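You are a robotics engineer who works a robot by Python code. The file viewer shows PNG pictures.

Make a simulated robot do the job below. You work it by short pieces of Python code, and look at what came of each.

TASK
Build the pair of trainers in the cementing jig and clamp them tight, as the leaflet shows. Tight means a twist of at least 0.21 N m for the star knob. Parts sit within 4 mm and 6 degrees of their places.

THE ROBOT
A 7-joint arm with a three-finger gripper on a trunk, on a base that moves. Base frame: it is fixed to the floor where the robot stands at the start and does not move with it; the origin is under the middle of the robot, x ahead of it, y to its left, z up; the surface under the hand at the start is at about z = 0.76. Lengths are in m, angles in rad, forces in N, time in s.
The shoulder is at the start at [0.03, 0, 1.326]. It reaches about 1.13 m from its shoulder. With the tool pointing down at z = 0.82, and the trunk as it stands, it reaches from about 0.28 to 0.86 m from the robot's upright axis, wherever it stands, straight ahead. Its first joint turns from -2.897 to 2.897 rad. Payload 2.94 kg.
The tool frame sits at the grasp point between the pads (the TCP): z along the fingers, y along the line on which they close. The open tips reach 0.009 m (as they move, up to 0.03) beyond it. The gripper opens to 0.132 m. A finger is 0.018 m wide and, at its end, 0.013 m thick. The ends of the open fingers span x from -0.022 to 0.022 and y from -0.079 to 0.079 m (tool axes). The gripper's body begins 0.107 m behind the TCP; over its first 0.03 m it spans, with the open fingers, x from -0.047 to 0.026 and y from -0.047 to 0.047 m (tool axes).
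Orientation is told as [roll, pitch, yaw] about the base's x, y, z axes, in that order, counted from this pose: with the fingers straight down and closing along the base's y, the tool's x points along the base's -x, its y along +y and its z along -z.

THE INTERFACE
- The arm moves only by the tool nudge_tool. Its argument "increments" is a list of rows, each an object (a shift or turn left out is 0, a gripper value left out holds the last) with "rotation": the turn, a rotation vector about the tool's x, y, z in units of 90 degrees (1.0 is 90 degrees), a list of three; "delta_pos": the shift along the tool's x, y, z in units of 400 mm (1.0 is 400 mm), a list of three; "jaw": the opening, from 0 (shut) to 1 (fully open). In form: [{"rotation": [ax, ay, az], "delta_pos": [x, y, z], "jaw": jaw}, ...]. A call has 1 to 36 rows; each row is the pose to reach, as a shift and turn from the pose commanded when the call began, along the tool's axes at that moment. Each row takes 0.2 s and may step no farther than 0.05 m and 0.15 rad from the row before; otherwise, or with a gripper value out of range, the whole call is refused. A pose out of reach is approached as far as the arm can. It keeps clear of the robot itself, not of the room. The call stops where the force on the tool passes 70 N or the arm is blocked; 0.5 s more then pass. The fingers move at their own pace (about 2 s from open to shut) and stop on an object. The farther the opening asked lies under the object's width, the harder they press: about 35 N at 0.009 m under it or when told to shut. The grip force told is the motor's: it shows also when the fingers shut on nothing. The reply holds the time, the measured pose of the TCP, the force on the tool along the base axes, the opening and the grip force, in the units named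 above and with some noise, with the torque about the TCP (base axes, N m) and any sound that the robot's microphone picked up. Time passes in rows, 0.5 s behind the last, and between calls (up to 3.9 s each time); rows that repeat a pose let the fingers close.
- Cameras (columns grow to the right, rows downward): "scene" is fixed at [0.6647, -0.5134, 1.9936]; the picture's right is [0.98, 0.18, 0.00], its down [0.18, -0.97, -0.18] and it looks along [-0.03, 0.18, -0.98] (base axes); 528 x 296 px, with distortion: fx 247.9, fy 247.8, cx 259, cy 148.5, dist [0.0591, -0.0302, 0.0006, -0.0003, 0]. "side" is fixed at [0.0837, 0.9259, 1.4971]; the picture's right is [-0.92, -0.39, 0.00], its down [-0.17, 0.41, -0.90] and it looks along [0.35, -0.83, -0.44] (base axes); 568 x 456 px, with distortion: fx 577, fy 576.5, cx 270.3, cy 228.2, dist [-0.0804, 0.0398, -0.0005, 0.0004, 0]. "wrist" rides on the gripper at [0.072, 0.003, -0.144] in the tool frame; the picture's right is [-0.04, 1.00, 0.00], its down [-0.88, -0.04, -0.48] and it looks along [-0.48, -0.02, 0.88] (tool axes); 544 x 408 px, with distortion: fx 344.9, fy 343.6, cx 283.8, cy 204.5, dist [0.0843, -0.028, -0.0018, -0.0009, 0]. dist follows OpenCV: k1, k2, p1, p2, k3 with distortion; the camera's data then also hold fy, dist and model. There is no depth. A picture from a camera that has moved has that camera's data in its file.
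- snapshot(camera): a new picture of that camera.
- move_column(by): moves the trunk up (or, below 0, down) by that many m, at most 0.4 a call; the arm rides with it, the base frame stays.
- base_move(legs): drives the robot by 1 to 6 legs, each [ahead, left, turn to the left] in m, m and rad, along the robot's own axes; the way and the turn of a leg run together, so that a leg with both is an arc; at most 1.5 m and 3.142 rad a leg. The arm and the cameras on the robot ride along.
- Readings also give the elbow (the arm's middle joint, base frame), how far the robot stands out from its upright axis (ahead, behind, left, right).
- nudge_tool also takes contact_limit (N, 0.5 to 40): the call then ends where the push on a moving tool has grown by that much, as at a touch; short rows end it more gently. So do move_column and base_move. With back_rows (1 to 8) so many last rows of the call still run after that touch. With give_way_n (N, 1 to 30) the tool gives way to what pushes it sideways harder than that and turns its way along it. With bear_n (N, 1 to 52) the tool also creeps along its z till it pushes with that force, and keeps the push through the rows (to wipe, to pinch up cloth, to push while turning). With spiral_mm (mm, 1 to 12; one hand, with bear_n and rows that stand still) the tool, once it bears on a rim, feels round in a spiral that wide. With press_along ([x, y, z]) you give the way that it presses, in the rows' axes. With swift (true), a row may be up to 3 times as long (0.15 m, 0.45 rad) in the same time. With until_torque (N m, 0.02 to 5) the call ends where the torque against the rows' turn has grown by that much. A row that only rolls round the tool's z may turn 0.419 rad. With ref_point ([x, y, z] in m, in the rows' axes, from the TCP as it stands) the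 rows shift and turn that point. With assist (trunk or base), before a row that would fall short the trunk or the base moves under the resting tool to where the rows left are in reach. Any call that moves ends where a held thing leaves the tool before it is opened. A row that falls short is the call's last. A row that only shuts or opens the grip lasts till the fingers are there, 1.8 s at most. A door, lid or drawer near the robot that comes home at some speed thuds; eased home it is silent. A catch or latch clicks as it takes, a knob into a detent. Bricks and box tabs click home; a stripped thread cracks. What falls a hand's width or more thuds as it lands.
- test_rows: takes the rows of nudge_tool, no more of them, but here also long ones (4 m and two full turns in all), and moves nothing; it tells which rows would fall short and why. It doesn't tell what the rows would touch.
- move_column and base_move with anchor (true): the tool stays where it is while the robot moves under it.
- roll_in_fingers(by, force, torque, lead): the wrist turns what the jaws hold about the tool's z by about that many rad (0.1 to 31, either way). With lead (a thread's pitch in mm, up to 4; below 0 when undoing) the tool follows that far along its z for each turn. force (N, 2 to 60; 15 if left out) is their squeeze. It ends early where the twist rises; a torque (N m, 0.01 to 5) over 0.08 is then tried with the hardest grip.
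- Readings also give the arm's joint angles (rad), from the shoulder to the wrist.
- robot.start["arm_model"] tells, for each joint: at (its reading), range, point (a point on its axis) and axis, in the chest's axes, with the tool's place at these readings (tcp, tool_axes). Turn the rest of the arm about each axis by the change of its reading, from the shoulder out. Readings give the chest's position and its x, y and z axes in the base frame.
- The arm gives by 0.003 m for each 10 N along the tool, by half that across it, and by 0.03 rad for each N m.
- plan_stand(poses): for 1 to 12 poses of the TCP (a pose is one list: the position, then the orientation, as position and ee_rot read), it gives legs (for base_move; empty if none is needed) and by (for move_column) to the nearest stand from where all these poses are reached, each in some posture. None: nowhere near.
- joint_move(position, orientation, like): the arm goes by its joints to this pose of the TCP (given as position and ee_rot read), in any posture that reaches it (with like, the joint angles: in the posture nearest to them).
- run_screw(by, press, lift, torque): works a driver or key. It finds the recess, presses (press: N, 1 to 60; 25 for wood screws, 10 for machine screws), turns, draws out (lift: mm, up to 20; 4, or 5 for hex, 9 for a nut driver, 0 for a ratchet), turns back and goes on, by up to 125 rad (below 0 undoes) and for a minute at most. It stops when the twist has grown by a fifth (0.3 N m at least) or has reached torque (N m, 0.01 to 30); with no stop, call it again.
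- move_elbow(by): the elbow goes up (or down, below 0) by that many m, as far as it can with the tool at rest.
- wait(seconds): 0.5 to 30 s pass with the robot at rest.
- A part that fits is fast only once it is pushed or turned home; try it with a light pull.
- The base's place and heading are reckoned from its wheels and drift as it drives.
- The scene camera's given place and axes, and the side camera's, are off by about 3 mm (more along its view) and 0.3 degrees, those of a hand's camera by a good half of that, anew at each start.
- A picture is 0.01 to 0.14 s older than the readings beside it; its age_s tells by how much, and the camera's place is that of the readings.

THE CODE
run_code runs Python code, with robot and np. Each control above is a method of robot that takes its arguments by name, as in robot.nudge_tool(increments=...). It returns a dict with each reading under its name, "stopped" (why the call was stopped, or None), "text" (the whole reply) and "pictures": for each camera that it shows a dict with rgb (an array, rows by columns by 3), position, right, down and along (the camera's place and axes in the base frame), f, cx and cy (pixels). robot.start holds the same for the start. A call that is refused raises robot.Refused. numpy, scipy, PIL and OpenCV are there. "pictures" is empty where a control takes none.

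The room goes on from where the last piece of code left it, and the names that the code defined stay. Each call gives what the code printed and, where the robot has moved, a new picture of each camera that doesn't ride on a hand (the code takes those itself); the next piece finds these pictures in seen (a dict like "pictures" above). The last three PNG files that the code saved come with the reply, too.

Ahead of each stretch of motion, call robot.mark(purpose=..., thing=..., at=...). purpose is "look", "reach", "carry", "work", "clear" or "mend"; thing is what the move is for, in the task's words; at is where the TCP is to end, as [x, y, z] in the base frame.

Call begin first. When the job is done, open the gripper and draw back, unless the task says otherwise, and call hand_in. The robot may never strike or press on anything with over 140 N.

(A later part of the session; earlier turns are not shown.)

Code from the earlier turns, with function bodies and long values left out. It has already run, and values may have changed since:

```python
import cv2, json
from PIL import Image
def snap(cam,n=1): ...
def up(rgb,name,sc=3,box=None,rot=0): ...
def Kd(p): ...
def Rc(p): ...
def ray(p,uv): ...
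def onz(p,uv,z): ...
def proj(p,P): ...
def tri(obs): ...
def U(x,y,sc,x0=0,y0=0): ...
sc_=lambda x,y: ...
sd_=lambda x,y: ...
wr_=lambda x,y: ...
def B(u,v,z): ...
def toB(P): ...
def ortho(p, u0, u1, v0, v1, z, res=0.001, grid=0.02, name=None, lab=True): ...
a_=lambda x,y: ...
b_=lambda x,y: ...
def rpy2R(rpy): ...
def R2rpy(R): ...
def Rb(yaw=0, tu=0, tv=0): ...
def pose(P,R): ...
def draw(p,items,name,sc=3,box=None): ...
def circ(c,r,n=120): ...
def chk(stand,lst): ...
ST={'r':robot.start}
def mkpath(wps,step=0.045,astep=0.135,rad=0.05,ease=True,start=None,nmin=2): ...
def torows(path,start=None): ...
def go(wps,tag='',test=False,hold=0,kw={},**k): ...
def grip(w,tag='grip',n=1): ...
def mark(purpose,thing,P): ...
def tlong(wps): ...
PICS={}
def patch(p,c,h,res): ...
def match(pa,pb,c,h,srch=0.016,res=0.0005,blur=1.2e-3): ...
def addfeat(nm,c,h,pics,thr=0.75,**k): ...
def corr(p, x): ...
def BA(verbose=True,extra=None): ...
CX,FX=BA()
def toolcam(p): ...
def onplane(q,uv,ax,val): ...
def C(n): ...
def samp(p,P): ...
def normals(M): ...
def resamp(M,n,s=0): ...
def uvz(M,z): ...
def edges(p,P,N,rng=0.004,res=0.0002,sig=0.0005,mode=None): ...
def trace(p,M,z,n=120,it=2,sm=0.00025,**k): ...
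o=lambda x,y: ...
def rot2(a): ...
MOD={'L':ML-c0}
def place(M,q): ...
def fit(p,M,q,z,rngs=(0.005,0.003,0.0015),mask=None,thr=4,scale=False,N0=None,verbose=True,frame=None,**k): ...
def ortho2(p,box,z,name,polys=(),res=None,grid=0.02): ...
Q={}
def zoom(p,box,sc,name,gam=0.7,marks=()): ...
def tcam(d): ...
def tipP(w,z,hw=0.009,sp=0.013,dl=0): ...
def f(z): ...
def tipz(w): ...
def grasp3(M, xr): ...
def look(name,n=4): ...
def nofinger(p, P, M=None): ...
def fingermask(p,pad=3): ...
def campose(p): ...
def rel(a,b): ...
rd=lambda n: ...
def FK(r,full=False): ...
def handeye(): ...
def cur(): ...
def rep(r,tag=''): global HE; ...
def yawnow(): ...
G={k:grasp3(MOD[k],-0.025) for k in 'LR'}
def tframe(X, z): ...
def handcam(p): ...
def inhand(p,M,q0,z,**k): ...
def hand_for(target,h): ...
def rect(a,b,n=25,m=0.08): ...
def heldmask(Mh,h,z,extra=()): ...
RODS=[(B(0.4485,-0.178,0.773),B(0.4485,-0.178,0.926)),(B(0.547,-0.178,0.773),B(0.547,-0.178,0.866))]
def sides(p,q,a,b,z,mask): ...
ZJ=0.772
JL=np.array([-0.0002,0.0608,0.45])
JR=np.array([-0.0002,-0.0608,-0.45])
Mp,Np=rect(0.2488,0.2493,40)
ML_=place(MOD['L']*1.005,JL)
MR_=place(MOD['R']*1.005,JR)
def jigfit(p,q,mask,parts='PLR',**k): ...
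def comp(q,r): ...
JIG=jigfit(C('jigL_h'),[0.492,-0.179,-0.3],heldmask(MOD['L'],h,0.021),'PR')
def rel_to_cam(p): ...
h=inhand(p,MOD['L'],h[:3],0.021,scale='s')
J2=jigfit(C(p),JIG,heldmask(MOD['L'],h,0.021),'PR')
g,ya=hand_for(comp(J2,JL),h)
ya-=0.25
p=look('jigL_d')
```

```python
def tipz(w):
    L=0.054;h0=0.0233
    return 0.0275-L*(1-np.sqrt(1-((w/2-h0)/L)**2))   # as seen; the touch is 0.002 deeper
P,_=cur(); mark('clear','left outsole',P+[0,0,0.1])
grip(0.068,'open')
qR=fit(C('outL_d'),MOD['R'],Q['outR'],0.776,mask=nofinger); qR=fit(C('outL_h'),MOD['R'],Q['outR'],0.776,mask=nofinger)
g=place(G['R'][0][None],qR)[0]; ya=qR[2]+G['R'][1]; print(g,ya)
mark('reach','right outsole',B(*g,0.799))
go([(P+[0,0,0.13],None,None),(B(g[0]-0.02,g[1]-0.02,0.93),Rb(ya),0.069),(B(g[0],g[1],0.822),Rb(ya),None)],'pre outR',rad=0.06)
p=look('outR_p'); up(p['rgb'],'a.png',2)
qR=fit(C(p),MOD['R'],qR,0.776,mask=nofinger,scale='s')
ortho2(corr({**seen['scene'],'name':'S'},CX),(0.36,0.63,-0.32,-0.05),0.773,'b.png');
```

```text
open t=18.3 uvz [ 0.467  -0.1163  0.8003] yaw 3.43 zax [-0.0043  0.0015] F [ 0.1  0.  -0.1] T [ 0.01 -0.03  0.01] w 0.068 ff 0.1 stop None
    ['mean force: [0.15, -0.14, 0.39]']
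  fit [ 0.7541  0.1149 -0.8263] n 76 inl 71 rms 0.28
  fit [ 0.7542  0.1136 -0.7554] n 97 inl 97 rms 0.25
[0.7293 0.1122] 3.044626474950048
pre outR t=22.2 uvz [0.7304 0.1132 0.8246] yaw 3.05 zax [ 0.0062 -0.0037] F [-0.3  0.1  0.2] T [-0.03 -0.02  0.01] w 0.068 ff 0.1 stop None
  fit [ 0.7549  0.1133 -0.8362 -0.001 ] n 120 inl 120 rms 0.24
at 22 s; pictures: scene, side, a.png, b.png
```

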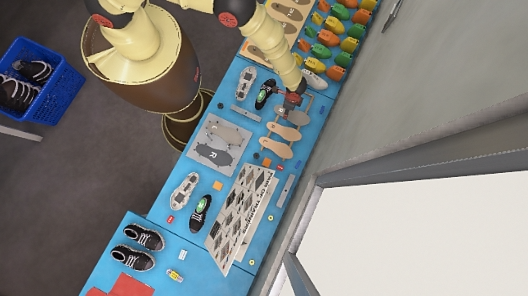

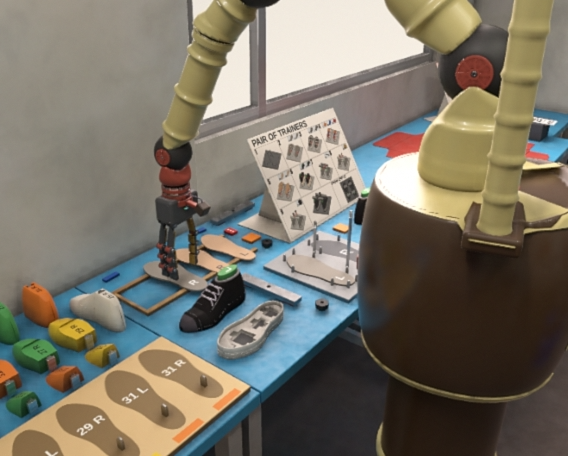

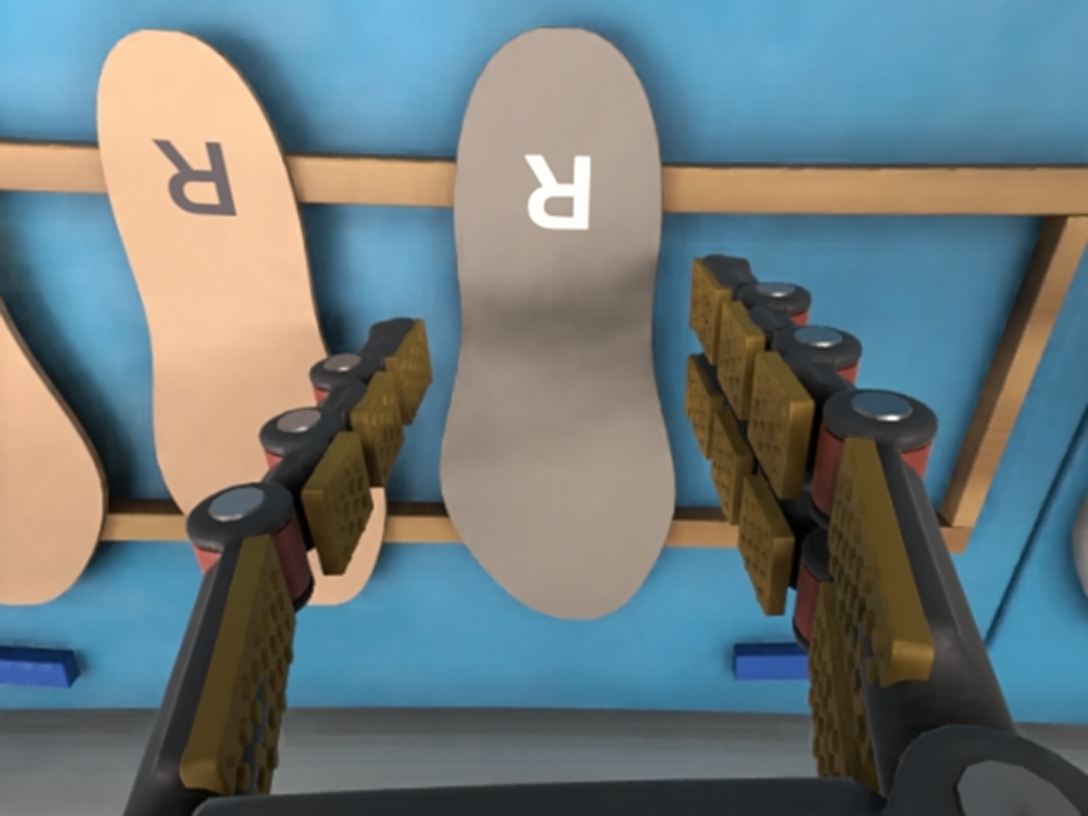

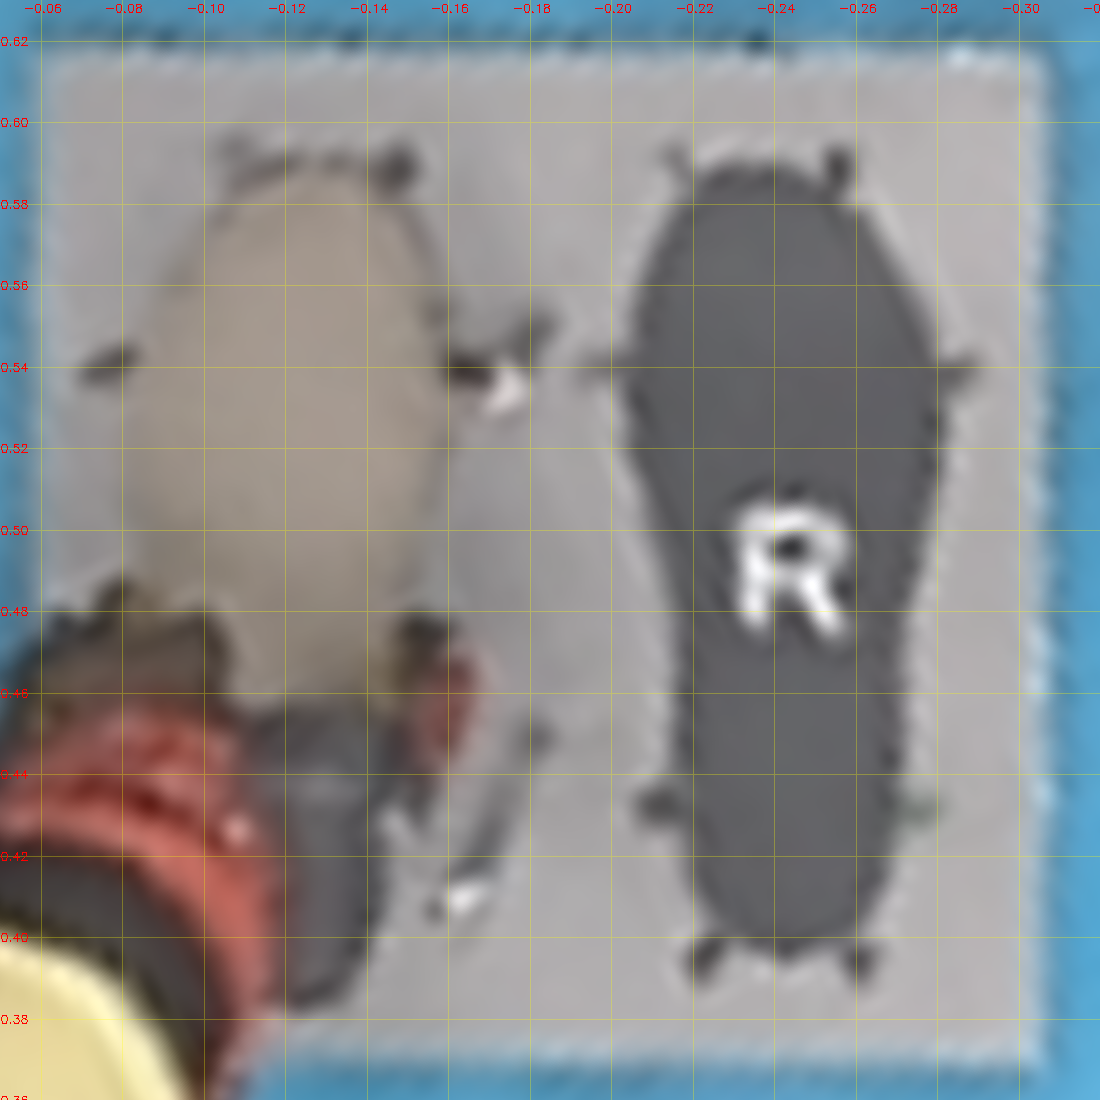

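```python
g=place(G['R'][0][None],qR)[0]; ya=qR[2]+G['R'][1]
go([(B(g[0],g[1],0.7995),Rb(ya),None)],'down',step=0.01,kw=dict(contact_limit=6))
grip(0.052)
p=look('outR_g'); h=inhand(p,MOD['R'],[0.024,0.002,-3.8],0.023,scale='s')
assert 0.056<ST['r']['grip_width']<0.064
g,ya=hand_for(comp(J2,JR),h); print(g,ya)
P,_=cur(); mark('carry','right outsole',B(*g,0.80))
go([(P+[0,0,0.13],None,None),(B(0.50,-0.10,0.985),Rb(ya),None),(B(g[0],g[1],0.985),Rb(ya),None),(B(g[0],g[1],0.828),Rb(ya),None)],'hover jigR',rad=[0.07,0.05,0.025])
p=look('jigR_p'); up(p['rgb'],'a.png',2)
h=inhand(p,MOD['R'],h[:3],0.023,scale='s')
J3=jigfit(C(p),J2,heldmask(MOD['R'],h,0.023),'P'); print(hand_for(comp(J3,JR),h))
qL=fit(C(p),MOD['L'],comp(J3,JL),0.776,mask=heldmask(MOD['R'],h,0.023),scale='s'); print(comp(J3,JL))
```

```text
down t=23.9 uvz [0.7316 0.1116 0.8003] yaw 2.95 zax [0.002  0.0019] F [-0.8  0.6  0.4] T [-0.03 -0.01 -0.01] w 0.068 ff 0.2 stop None
grip t=25.1 uvz [0.7315 0.1119 0.8006] yaw 3.01 zax [0.0009 0.0006] F [-1.   1.5  1.6] T [0.04 0.03 0.04] w 0.0603 ff 27.0 stop None
    ['mean force: [-0.32, 0.35, 0.26]']
  fit [ 0.0231 -0.0005 -3.9402 -0.0094] n 90 inl 90 rms 0.21
[ 0.4671 -0.2404] 2.970741230436505
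hover jigR t=29.8 uvz [ 0.4645 -0.2394  0.8272] yaw 3.06 zax [-0.0029  0.0015] F [-0.1  0.7 -0.2] T [-0.01  0.06  0.  ] w 0.0603 ff 26.8 stop None
  fit [ 0.0232 -0.0003 -3.9229 -0.0112] n 92 inl 86 rms 0.28
  fit [ 0.4929 -0.1778 -0.4992] n 31 inl 30 rms 0.12
(array([ 0.4689, -0.2395]), np.float64(2.9737188698317762))
  fit [ 0.492  -0.1144  0.1681  0.0054] n 37 inl 35 rms 0.29
[ 0.4932 -0.117  -0.0492]
at 30 s; pictures: scene, side, a.png
```

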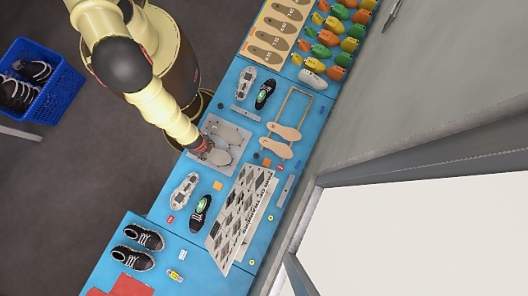

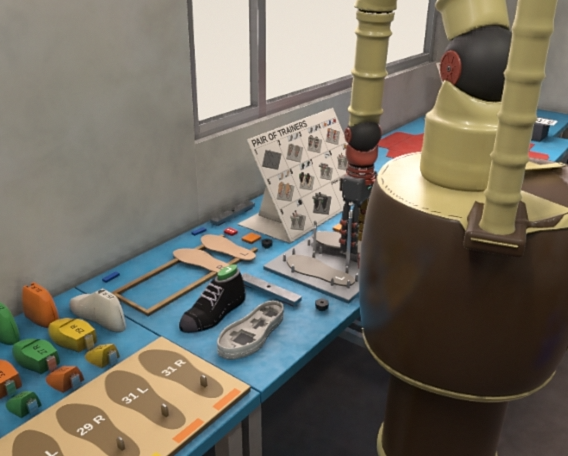

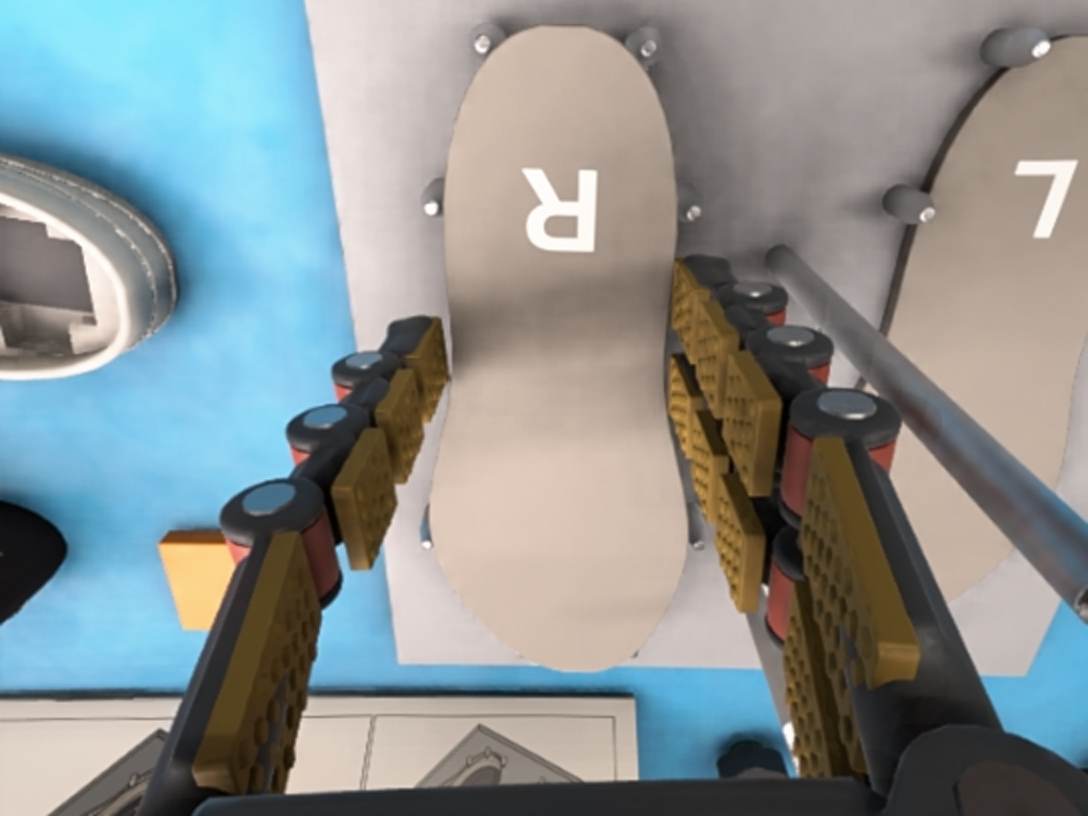

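```python
def inhandz(p,M,q0,z,**k):
    # find the depth at which the outline has its true size
    for i in range(2):
        q=inhand(p,M,q0[:3],z,scale='s',verbose=False,**k); z=z-q[3]*(z+0.143); q0=q
    q=inhand(p,M,q0[:3],z,**k); print('  depth %.4f'%z); return q,z
h,hz=inhandz(PICS['jigR_p'],MOD['R'],h,0.023)
g,ya=hand_for(comp(J3,JR),h); print(g,ya)
go([(B(g[0],g[1],0.823),Rb(ya),None),(B(g[0],g[1],0.7985),Rb(ya),None)],'set',step=0.005,rad=0.002,kw=dict(contact_limit=4))
p=look('jigR_d'); up(p['rgb'],'a.png',2)
h2=inhandz(p,MOD['R'],h,hz)
```

```text
fit [ 0.0244 -0.0004 -3.9094] n 92 inl 86 rms 0.29
  depth 0.0249
[ 0.4678 -0.2395] 2.9601554559027417
set t=31.9 uvz [ 0.4684 -0.2413  0.8026] yaw 3.07 zax [-0.0021  0.0015] F [0.6 1.1 0.4] T [ 0.01  0.03 -0.01] w 0.0603 ff 26.4 stop stopped in row 8: the force on the tool changed by as much as was asked; the commanded pose now lies on the row's line, as far along as the tool got
    ["stopped in row 8: the force on the tool changed by as much as was asked; the commanded pose now lies on the row's line, as far along as the tool got"]
  fit [ 0.0244 -0.0005 -3.9523] n 91 inl 86 rms 0.30
  depth 0.0249
at 32 s; pictures: scene, side, a.png
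```

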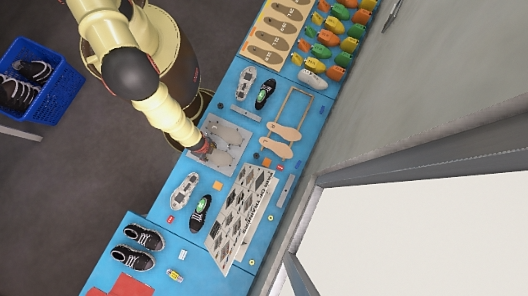

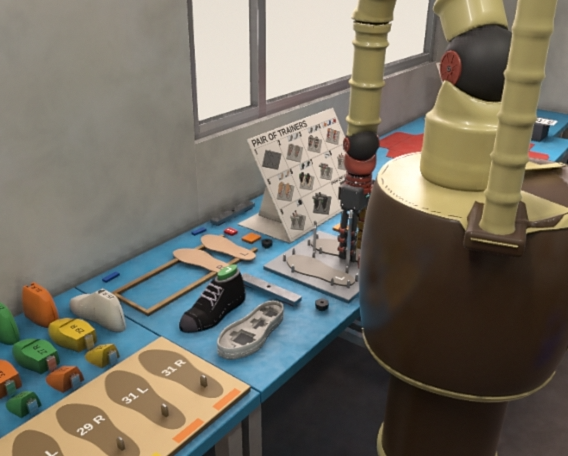

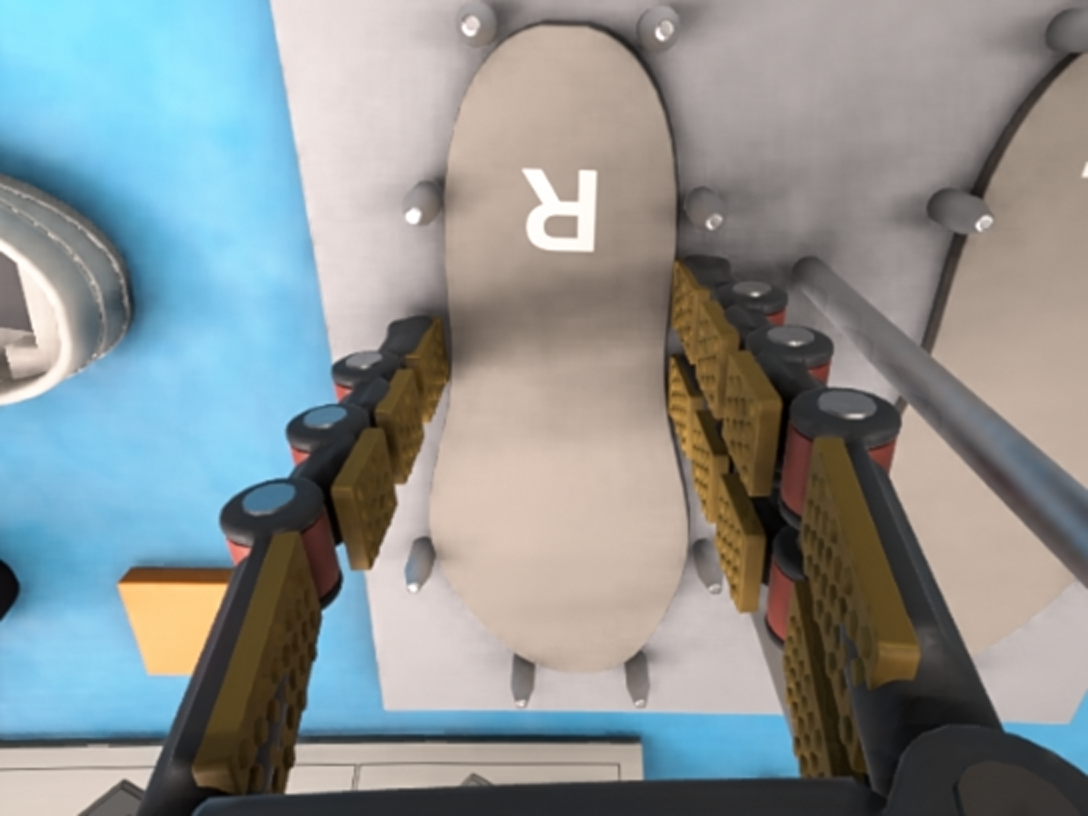

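```python
qm=fit(C('base1'),MOD['R'],[0.448,-0.457,-93],0.785,scale=True); fit(C('W0'),MOD['R'],[0.448,-0.457,-93],0.785,scale=True)
P,_=cur(); mark('clear','right outsole',P+[0,0,0.09])
grip(0.068,'open')
g=place(G['R'][0][None],qm)[0]; ya=qm[2]+G['R'][1]; print(g,ya)
mark('reach','right midsole',B(*g,0.797))
go([(P+[0,0,0.075],None,None),(B(0.462,-0.33,0.89),Rb(-15),0.074),(B(g[0],g[1],0.875),Rb(ya),0.078),(B(g[0],g[1],0.845),Rb(ya),None)],'pre midR',rad=[0.03,0.04,0.02])
p=look('midR_p'); up(p['rgb'],'a.png',2)
ortho2(C(p),(0.38,0.62,-0.64,-0.34),0.785,'b.png');
```

```text
fit [  0.4483  -0.4536 -98.2986  -0.0011] n 120 inl 104 rms 0.33
  fit [  0.4492  -0.4544 -98.1775  -0.0012] n 120 inl 106 rms 0.29
open t=32.7 uvz [ 0.4682 -0.2421  0.8024] yaw 2.52 zax [-0.0008  0.0019] F [ 0.1  0.  -0.2] T [ 0.    0.03 -0.02] w 0.0677 ff 0.1 stop None
    ['mean force: [-0.43, -0.03, -0.16]']
[ 0.4501 -0.4287] -94.49864627749812
pre midR t=37.3 uvz [ 0.4534 -0.4273  0.8443] yaw -94.04 zax [ 0.0005 -0.0036] F [ 0.5 -0.2 -0.4] T [-0.02 -0.03 -0.02] w 0.0782 ff 0.2 stop None
at 37 s; pictures: scene, side, a.png, b.png
```

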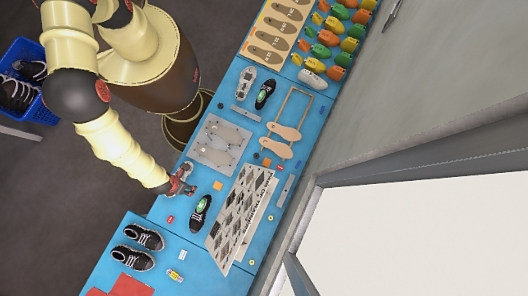

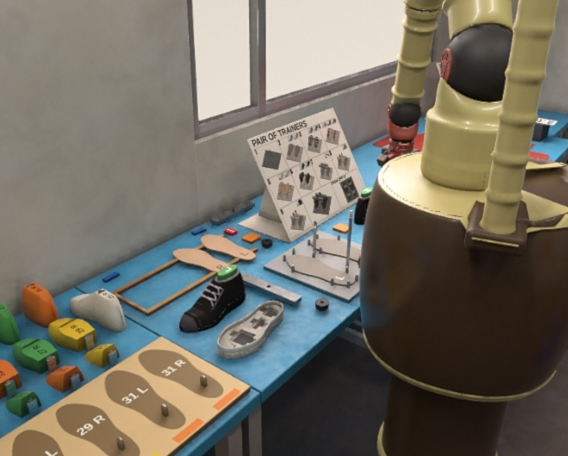

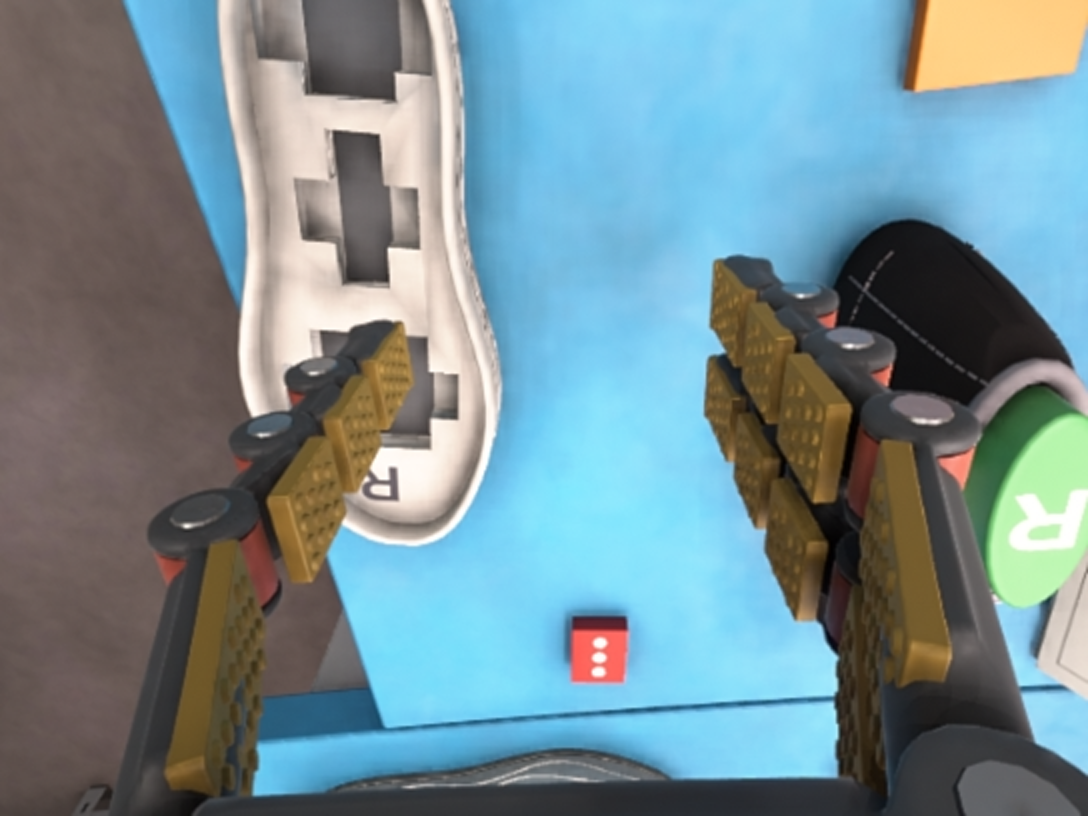

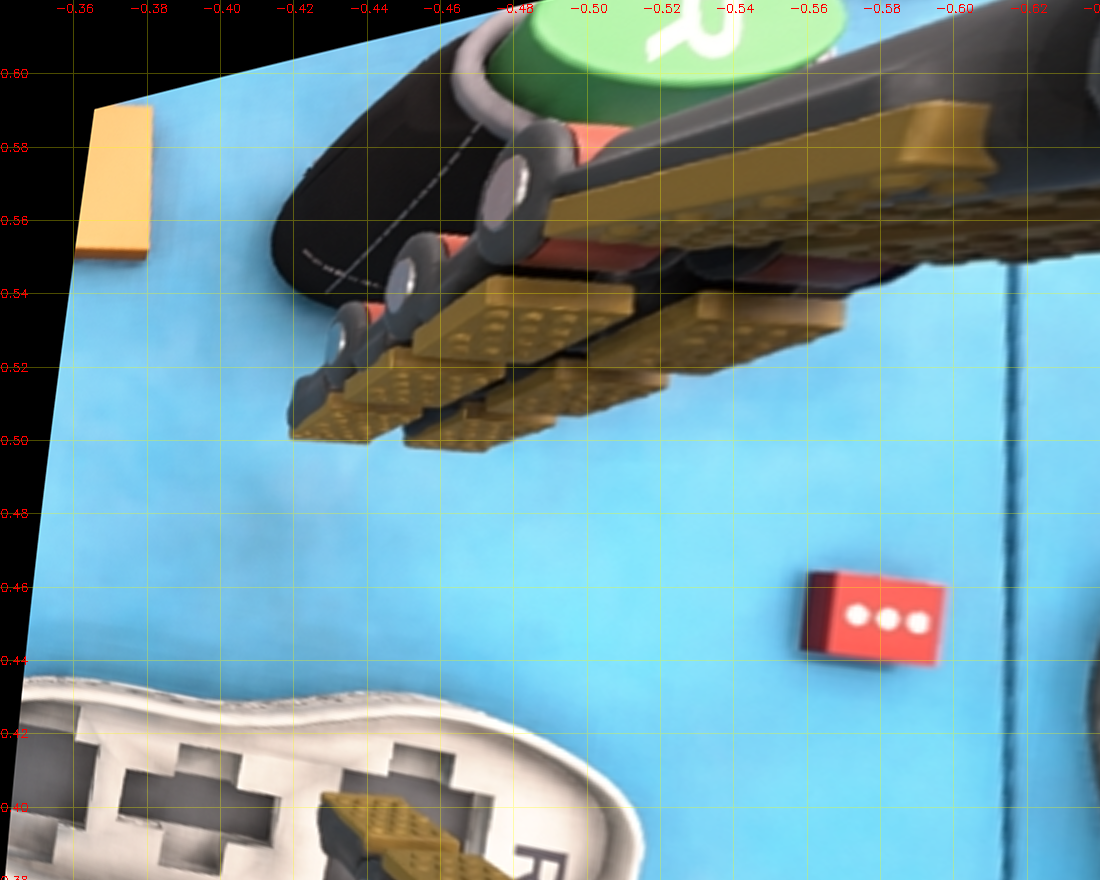

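```python
def scene(n=6):
    p=snap('scene',n); p['name']='S'; return p
def side(n=6):
    p=snap('side',n); p['name']='D'; return p
S1=scene()
a=ortho(C(S1),0.3,0.95,-0.75,0.35,0.77,0.0008,0.05); b=ortho(C('S0'),0.3,0.95,-0.75,0.35,0.77,0.0008,0.05)
Image.fromarray(a).save('a.png')
ortho2(C('midR_p'),(0.32,0.52,-0.54,-0.32),0.785,'b.png')
ortho2(C('jigR_d'),(0.38,0.62,-0.45,-0.2),0.785,'c.png',[place(MOD['R'],qm)]);
```

```text
at 37 s; pictures: a.png, b.png, c.png
```

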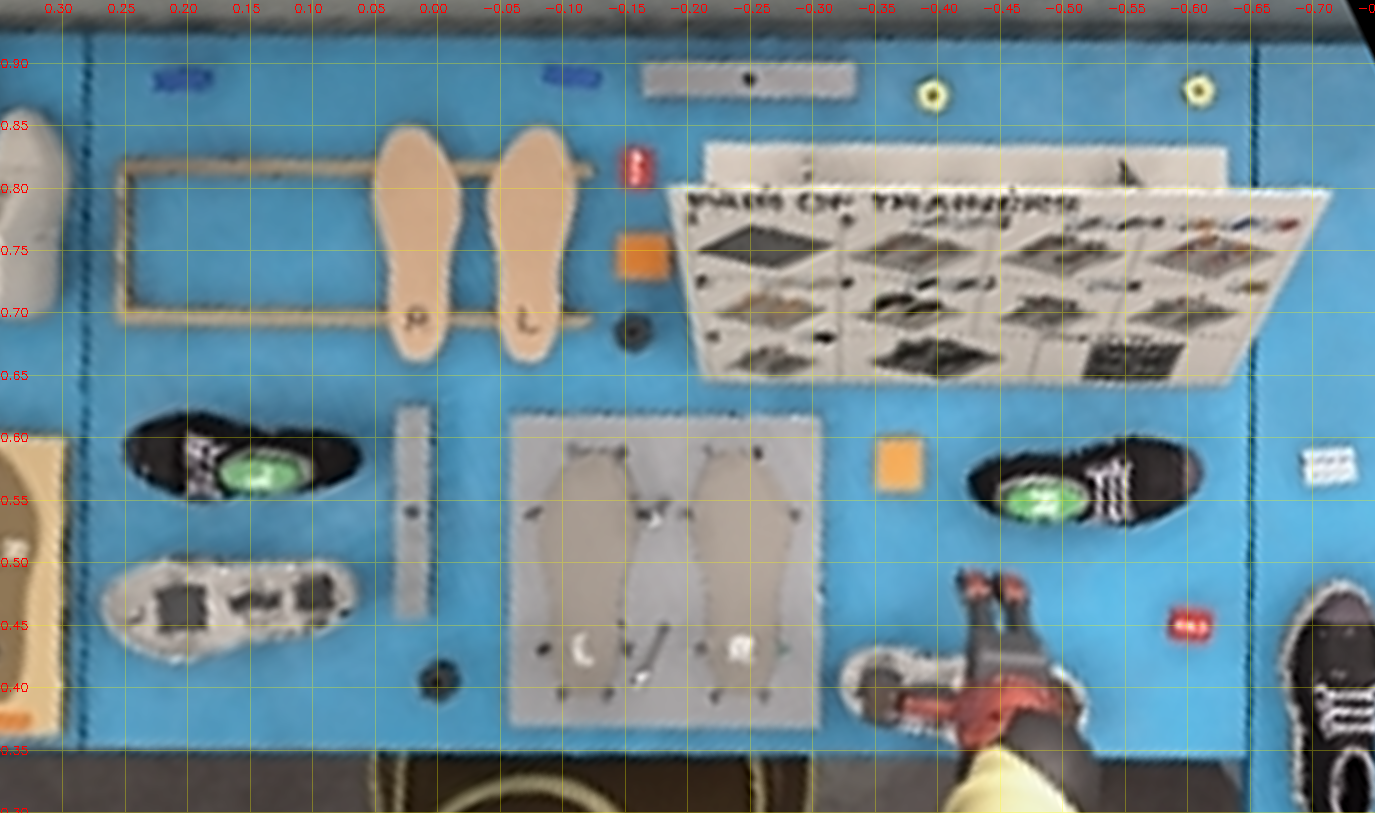

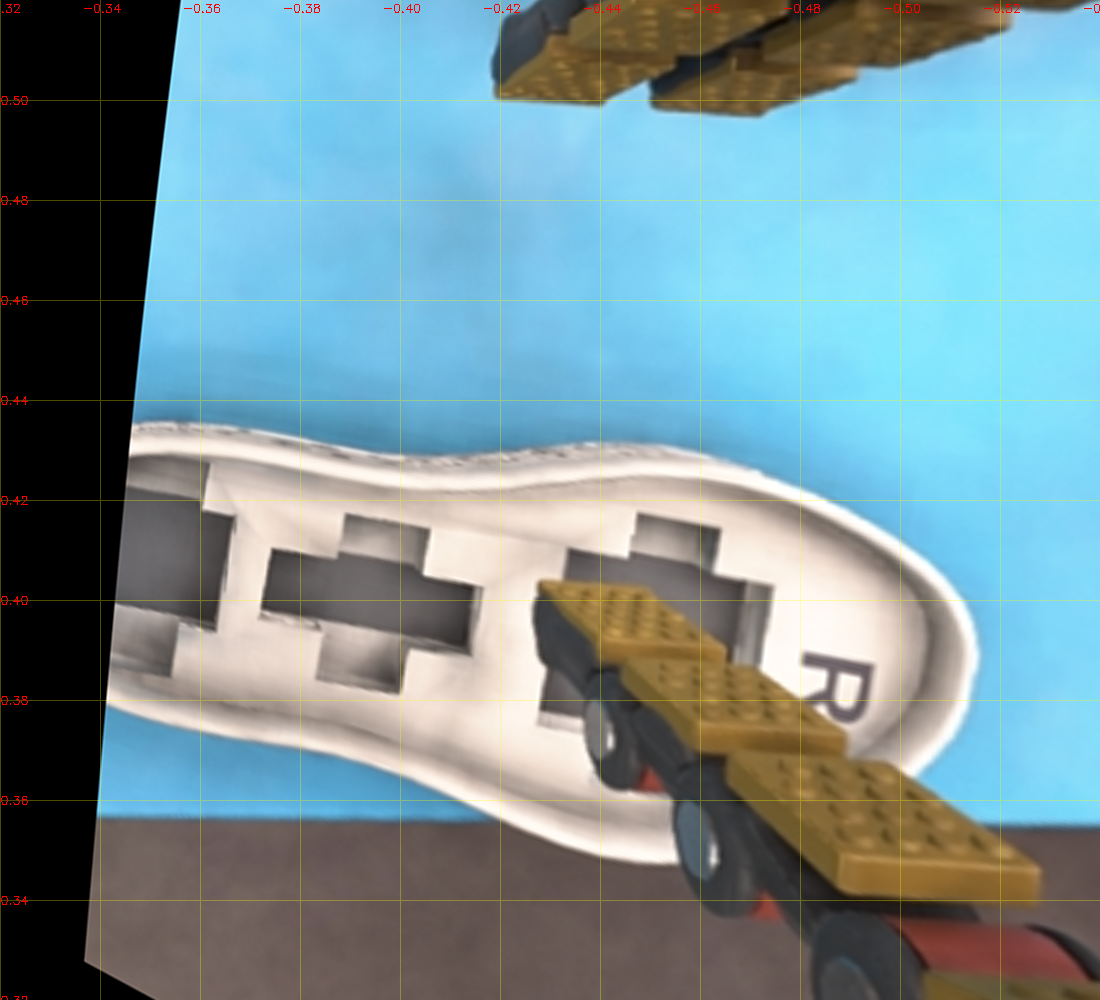

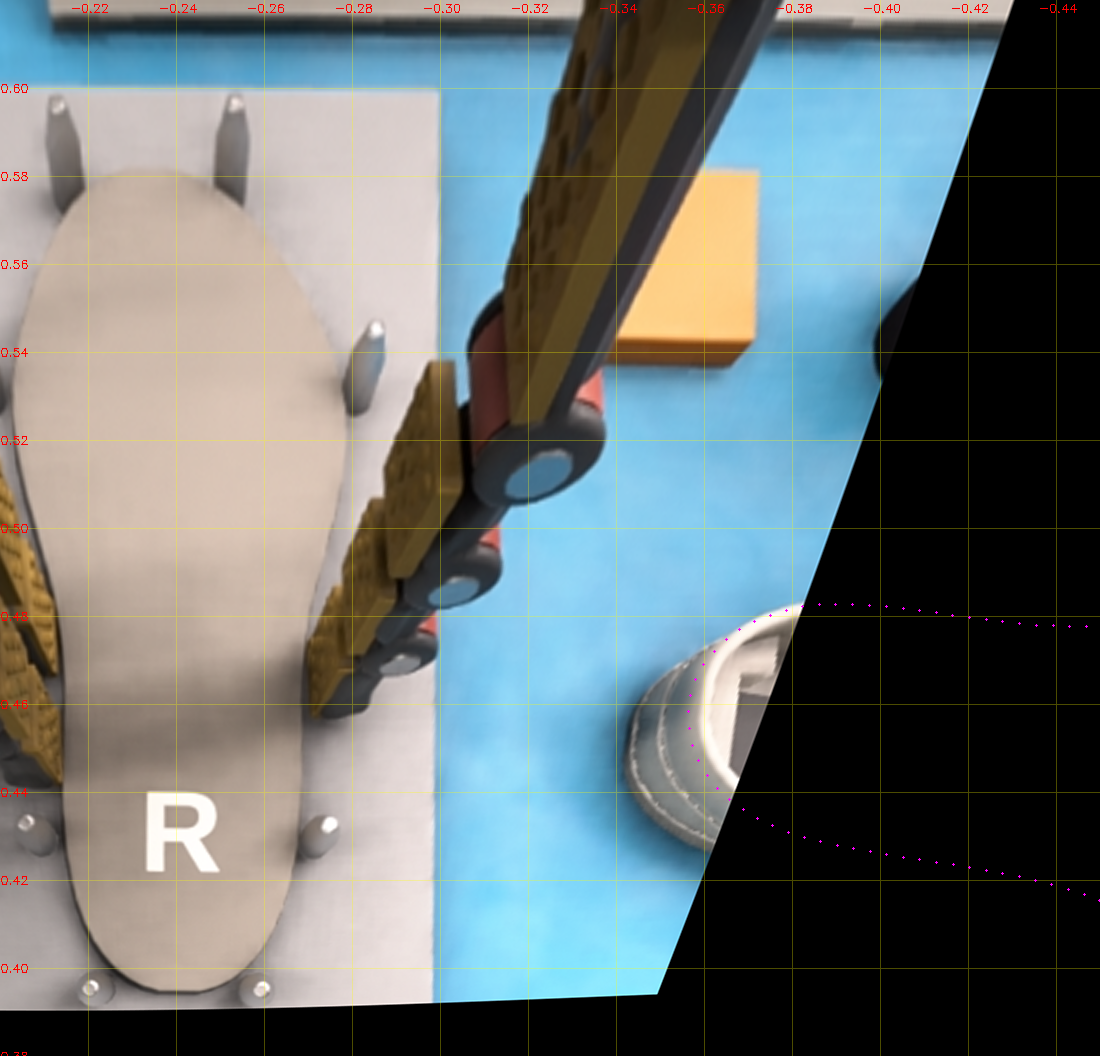

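```python
qm=fit(C('midR_p'),MOD['R'],[0.396,-0.419,-98.3,-0.0011],0.785,scale=True,mask=nofinger)
g=place(G['R'][0][None],qm)[0]; ya=qm[2]+G['R'][1]; print(g,ya)
mark('reach','right midsole',B(*g,0.797))
go([(B(g[0],g[1],0.842),Rb(ya),0.072),(B(g[0],g[1],0.825),Rb(ya),None)],'pre midR',rad=0.012,step=0.03)
p=look('midR_p2'); up(p['rgb'],'a.png',2)
q2=fit(C(p),MOD['R'],qm,0.785,scale=True,mask=nofinger)
ortho2(C(p),(0.33,0.46,-0.53,-0.31),0.785,'b.png',[place(MOD['R'],q2)],grid=0.01);
```

```text
fit [   0.3932   -0.415  -100.6108   -0.0007] n 81 inl 81 rms 0.28
[ 0.3961 -0.3902] -96.8107794026776
pre midR t=38.7 uvz [ 0.3972 -0.3879  0.8248] yaw -96.99 zax [0.0015 0.0006] F [-0.3 -0.4 -0.6] T [ 0.04  0.   -0.03] w 0.0721 ff 0.1 stop None
  fit [   0.3945   -0.4152 -100.7824   -0.0005] n 120 inl 104 rms 0.29
at 39 s; pictures: scene, side, a.png, b.png
```

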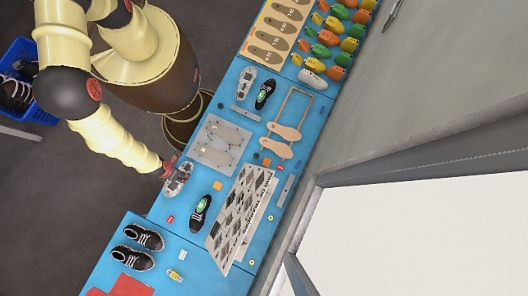

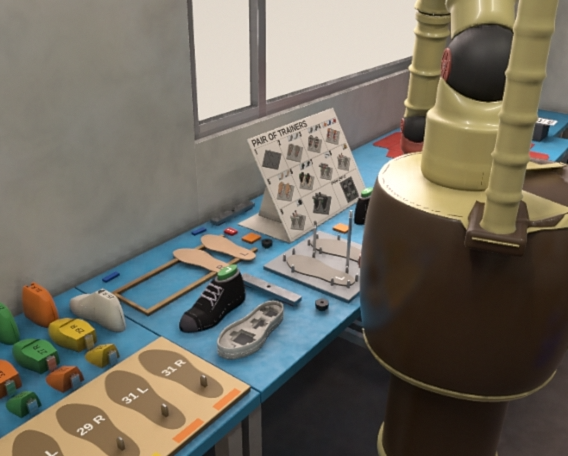

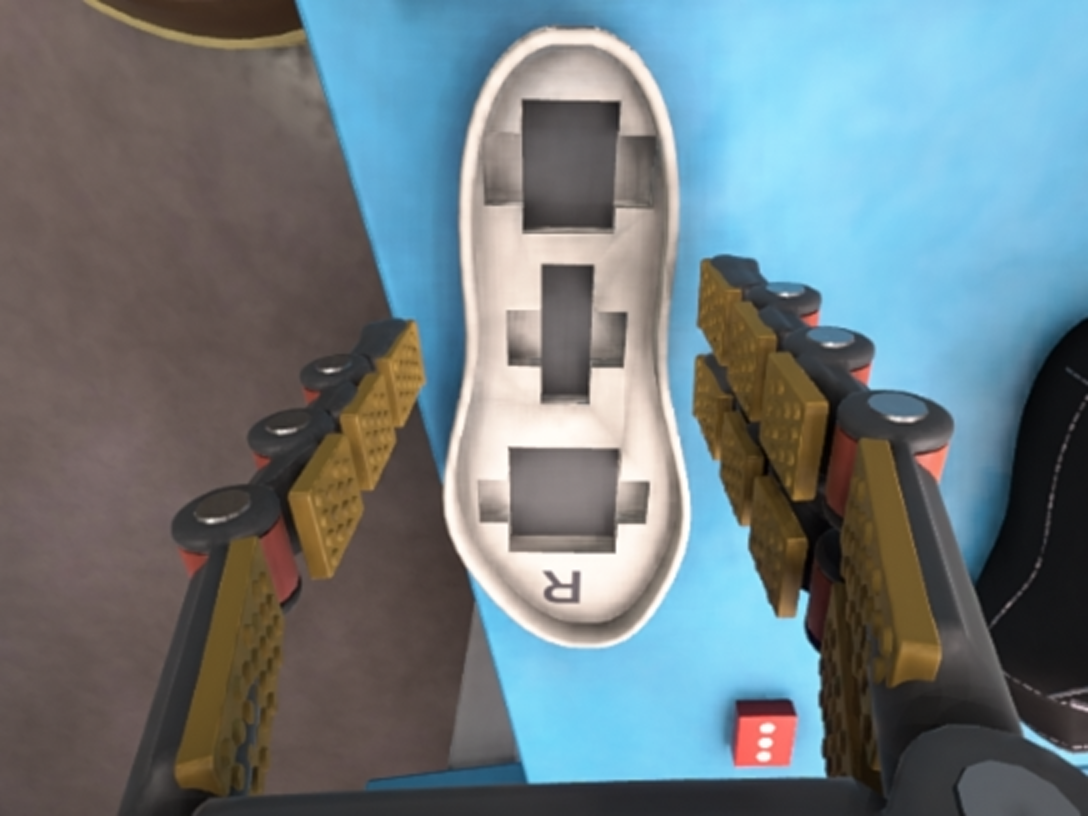

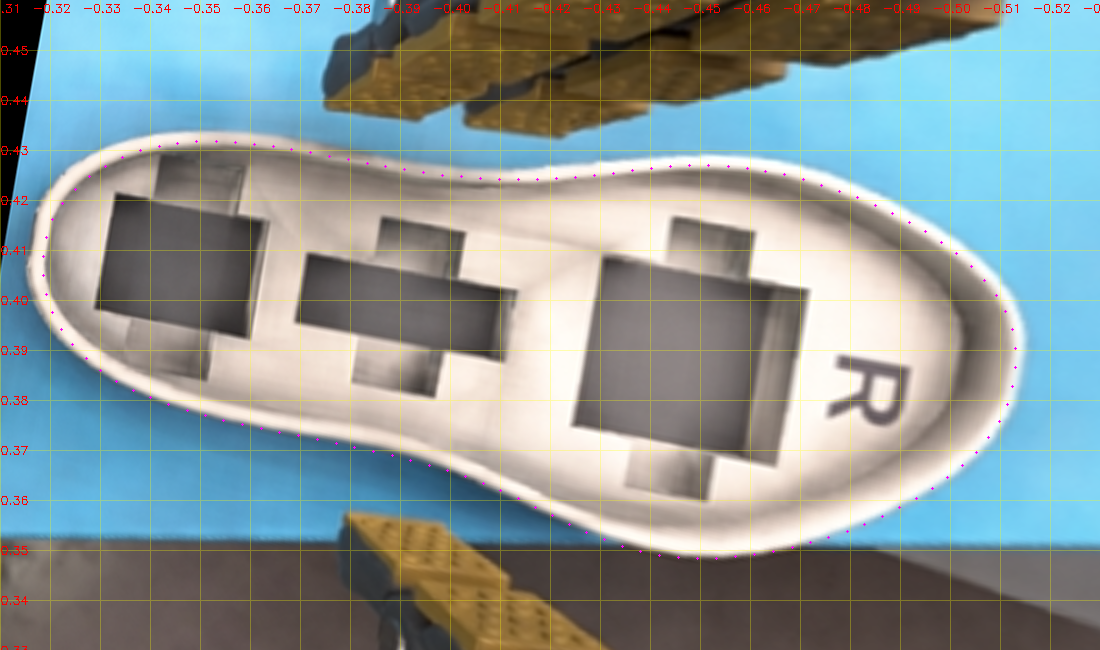

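```python
for z in (0.785,0.788,0.791):
    for n in ('midR_p','midR_p2'):
        fit(C(n),MOD['R'],[0.3945,-0.4155,-100.7,0],z,scale=True,mask=nofinger,mode=(-1,0,0))
    for n in ('base1','W0'):
        fit(C(n),MOD['R'],[0.448,-0.454,-98.3,0],z,scale=True,mask=nofinger,mode=(-1,0,0))
zoom(PICS['midR_p'],(100,0,270,280),4,'a.png',1.5)
zoom(PICS['jigR_p'],(0,60,110,210),7,'b.png',1.0);
```

```text
fit [   0.3965   -0.415  -100.6174    0.0025] n 71 inl 59 rms 0.28
  fit [   0.3958   -0.4159 -100.6605    0.0008] n 111 inl 105 rms 0.30
  fit [  0.4498  -0.454  -98.1798   0.0005] n 120 inl 115 rms 0.31
  fit [  0.4511  -0.4547 -98.1411   0.0006] n 120 inl 119 rms 0.31
  fit [   0.3977   -0.4134 -100.6497    0.0019] n 70 inl 58 rms 0.31
  fit [   0.3962   -0.4133 -100.7123    0.0002] n 120 inl 116 rms 0.28
  fit [  0.4494  -0.4538 -98.1515   0.0002] n 120 inl 116 rms 0.28
  fit [  0.45    -0.4544 -98.1069   0.0003] n 120 inl 120 rms 0.29
  fit [   0.3988   -0.4117 -100.6368    0.0013] n 68 inl 58 rms 0.33
  fit [   0.3966   -0.4113 -100.7161   -0.0006] n 120 inl 118 rms 0.28
  fit [  0.4491  -0.4535 -98.1702  -0.0001] n 120 inl 117 rms 0.29
  fit [  0.449   -0.4539 -98.1143  -0.    ] n 120 inl 120 rms 0.29
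at 39 s; pictures: a.png, b.png
```

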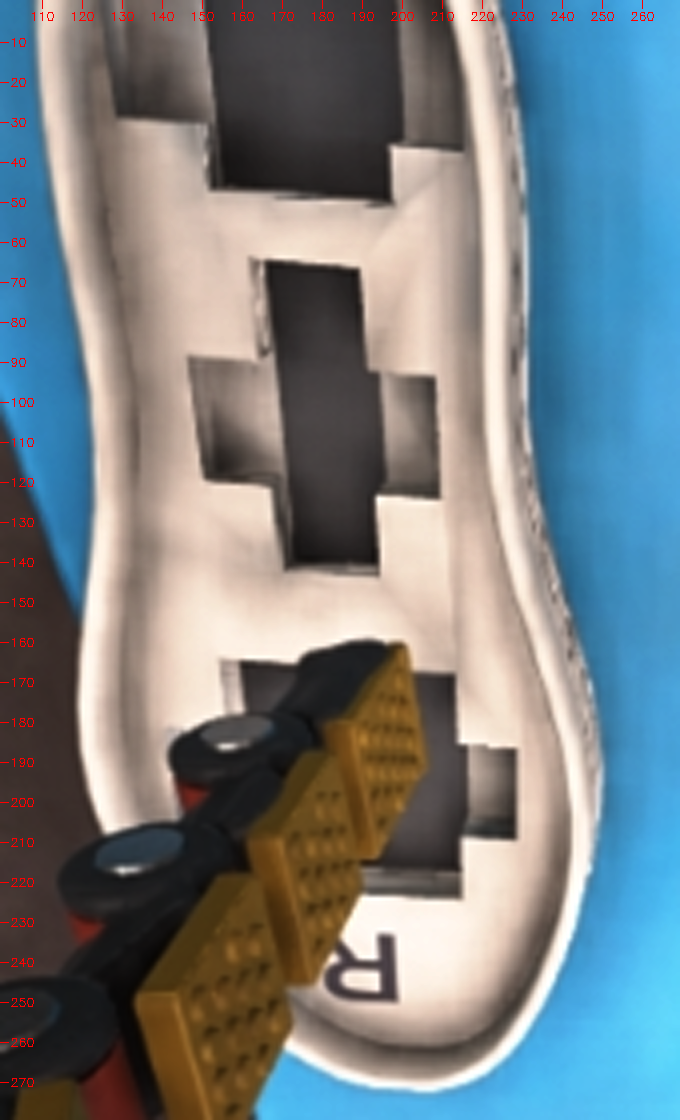

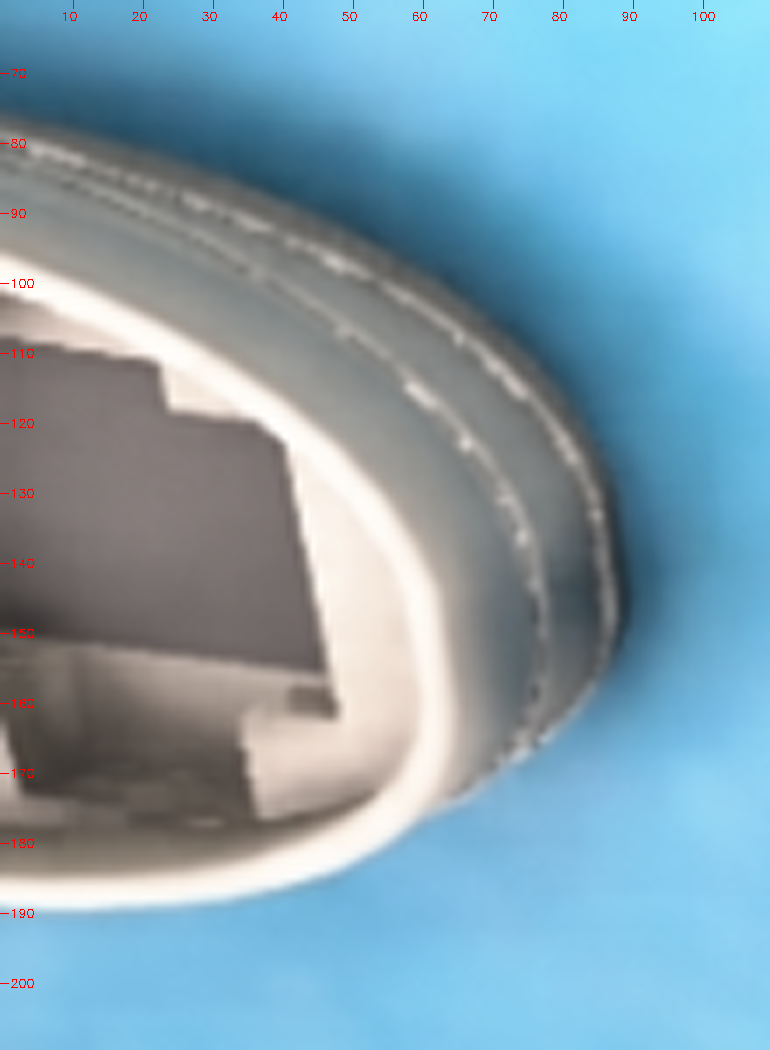

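```python
qm=fit(C('midR_p2'),MOD['R'],[0.3963,-0.4126,-100.7],0.7888,mask=nofinger,mode=(-1,0,0))
g=place(G['R'][0][None],qm)[0]; ya=qm[2]+G['R'][1]
go([(B(g[0],g[1],0.798),Rb(ya),None)],'down',step=0.01,kw=dict(contact_limit=6))
grip(0.052)
p=look('midR_g'); h,hz=inhandz(p,MOD['R'],[0.025,0.002,-3.8],0.009,mode=(-1,0,0))
assert 0.055<ST['r']['grip_width']<0.066
JIG=np.array([0.4922,-0.1783,-0.45])
g,ya=hand_for(comp(JIG,JR),h); print(g,ya)
P,_=cur(); mark('carry','right midsole',B(*g,0.812))
go([(P+[0,0,0.065],None,None),(B(0.44,-0.33,0.868),Rb(-20),None),(B(g[0],g[1],0.868),Rb(ya),None),(B(g[0],g[1],0.838),Rb(ya),None)],'hover jigR',rad=[0.03,0.04,0.012])
p=look('midR_h'); up(p['rgb'],'a.png',2)
h,hz=inhandz(p,MOD['R'],h,hz,mode=(-1,-1,-1))
J3=jigfit(C(p),JIG,heldmask(MOD['R'],h,hz),'P'); print(hand_for(comp(J3,JR),h))
```

```text
fit [   0.3963   -0.4127 -100.707 ] n 120 inl 119 rms 0.28
down t=40.3 uvz [ 0.3981 -0.3906  0.8001] yaw -97.03 zax [0.0014 0.0015] F [0.1 0.3 0.2] T [-0.01  0.02  0.01] w 0.0721 ff 0.0 stop None
grip t=41.7 uvz [ 0.3984 -0.3905  0.7999] yaw -97.00 zax [-0.0026  0.0024] F [ 0.5  0.9 -0.5] T [-0.01  0.02  0.  ] w 0.0603 ff 26.5 stop None
    ['mean force: [-0.01, -0.28, 0.08]']
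  fit [ 0.0231  0.0002 -3.6848] n 86 inl 86 rms 0.25
  depth 0.0109
[ 0.4684 -0.2404] 2.7847579032675456
hover jigR t=45.6 uvz [ 0.4668 -0.2388  0.8381] yaw 2.76 zax [0.004  0.0021] F [-0.1  0.6 -0.1] T [-0.02  0.01  0.01] w 0.0603 ff 26.5 stop None
  fit [ 0.0236 -0.0002 -3.8221] n 87 inl 83 rms 0.27
  depth 0.0116
  fit [ 0.4939 -0.1777 -0.4783] n 26 inl 26 rms 0.24
(array([ 0.4696, -0.2395]), np.float64(2.8938240195127984))
at 46 s; pictures: scene, side, a.png
```

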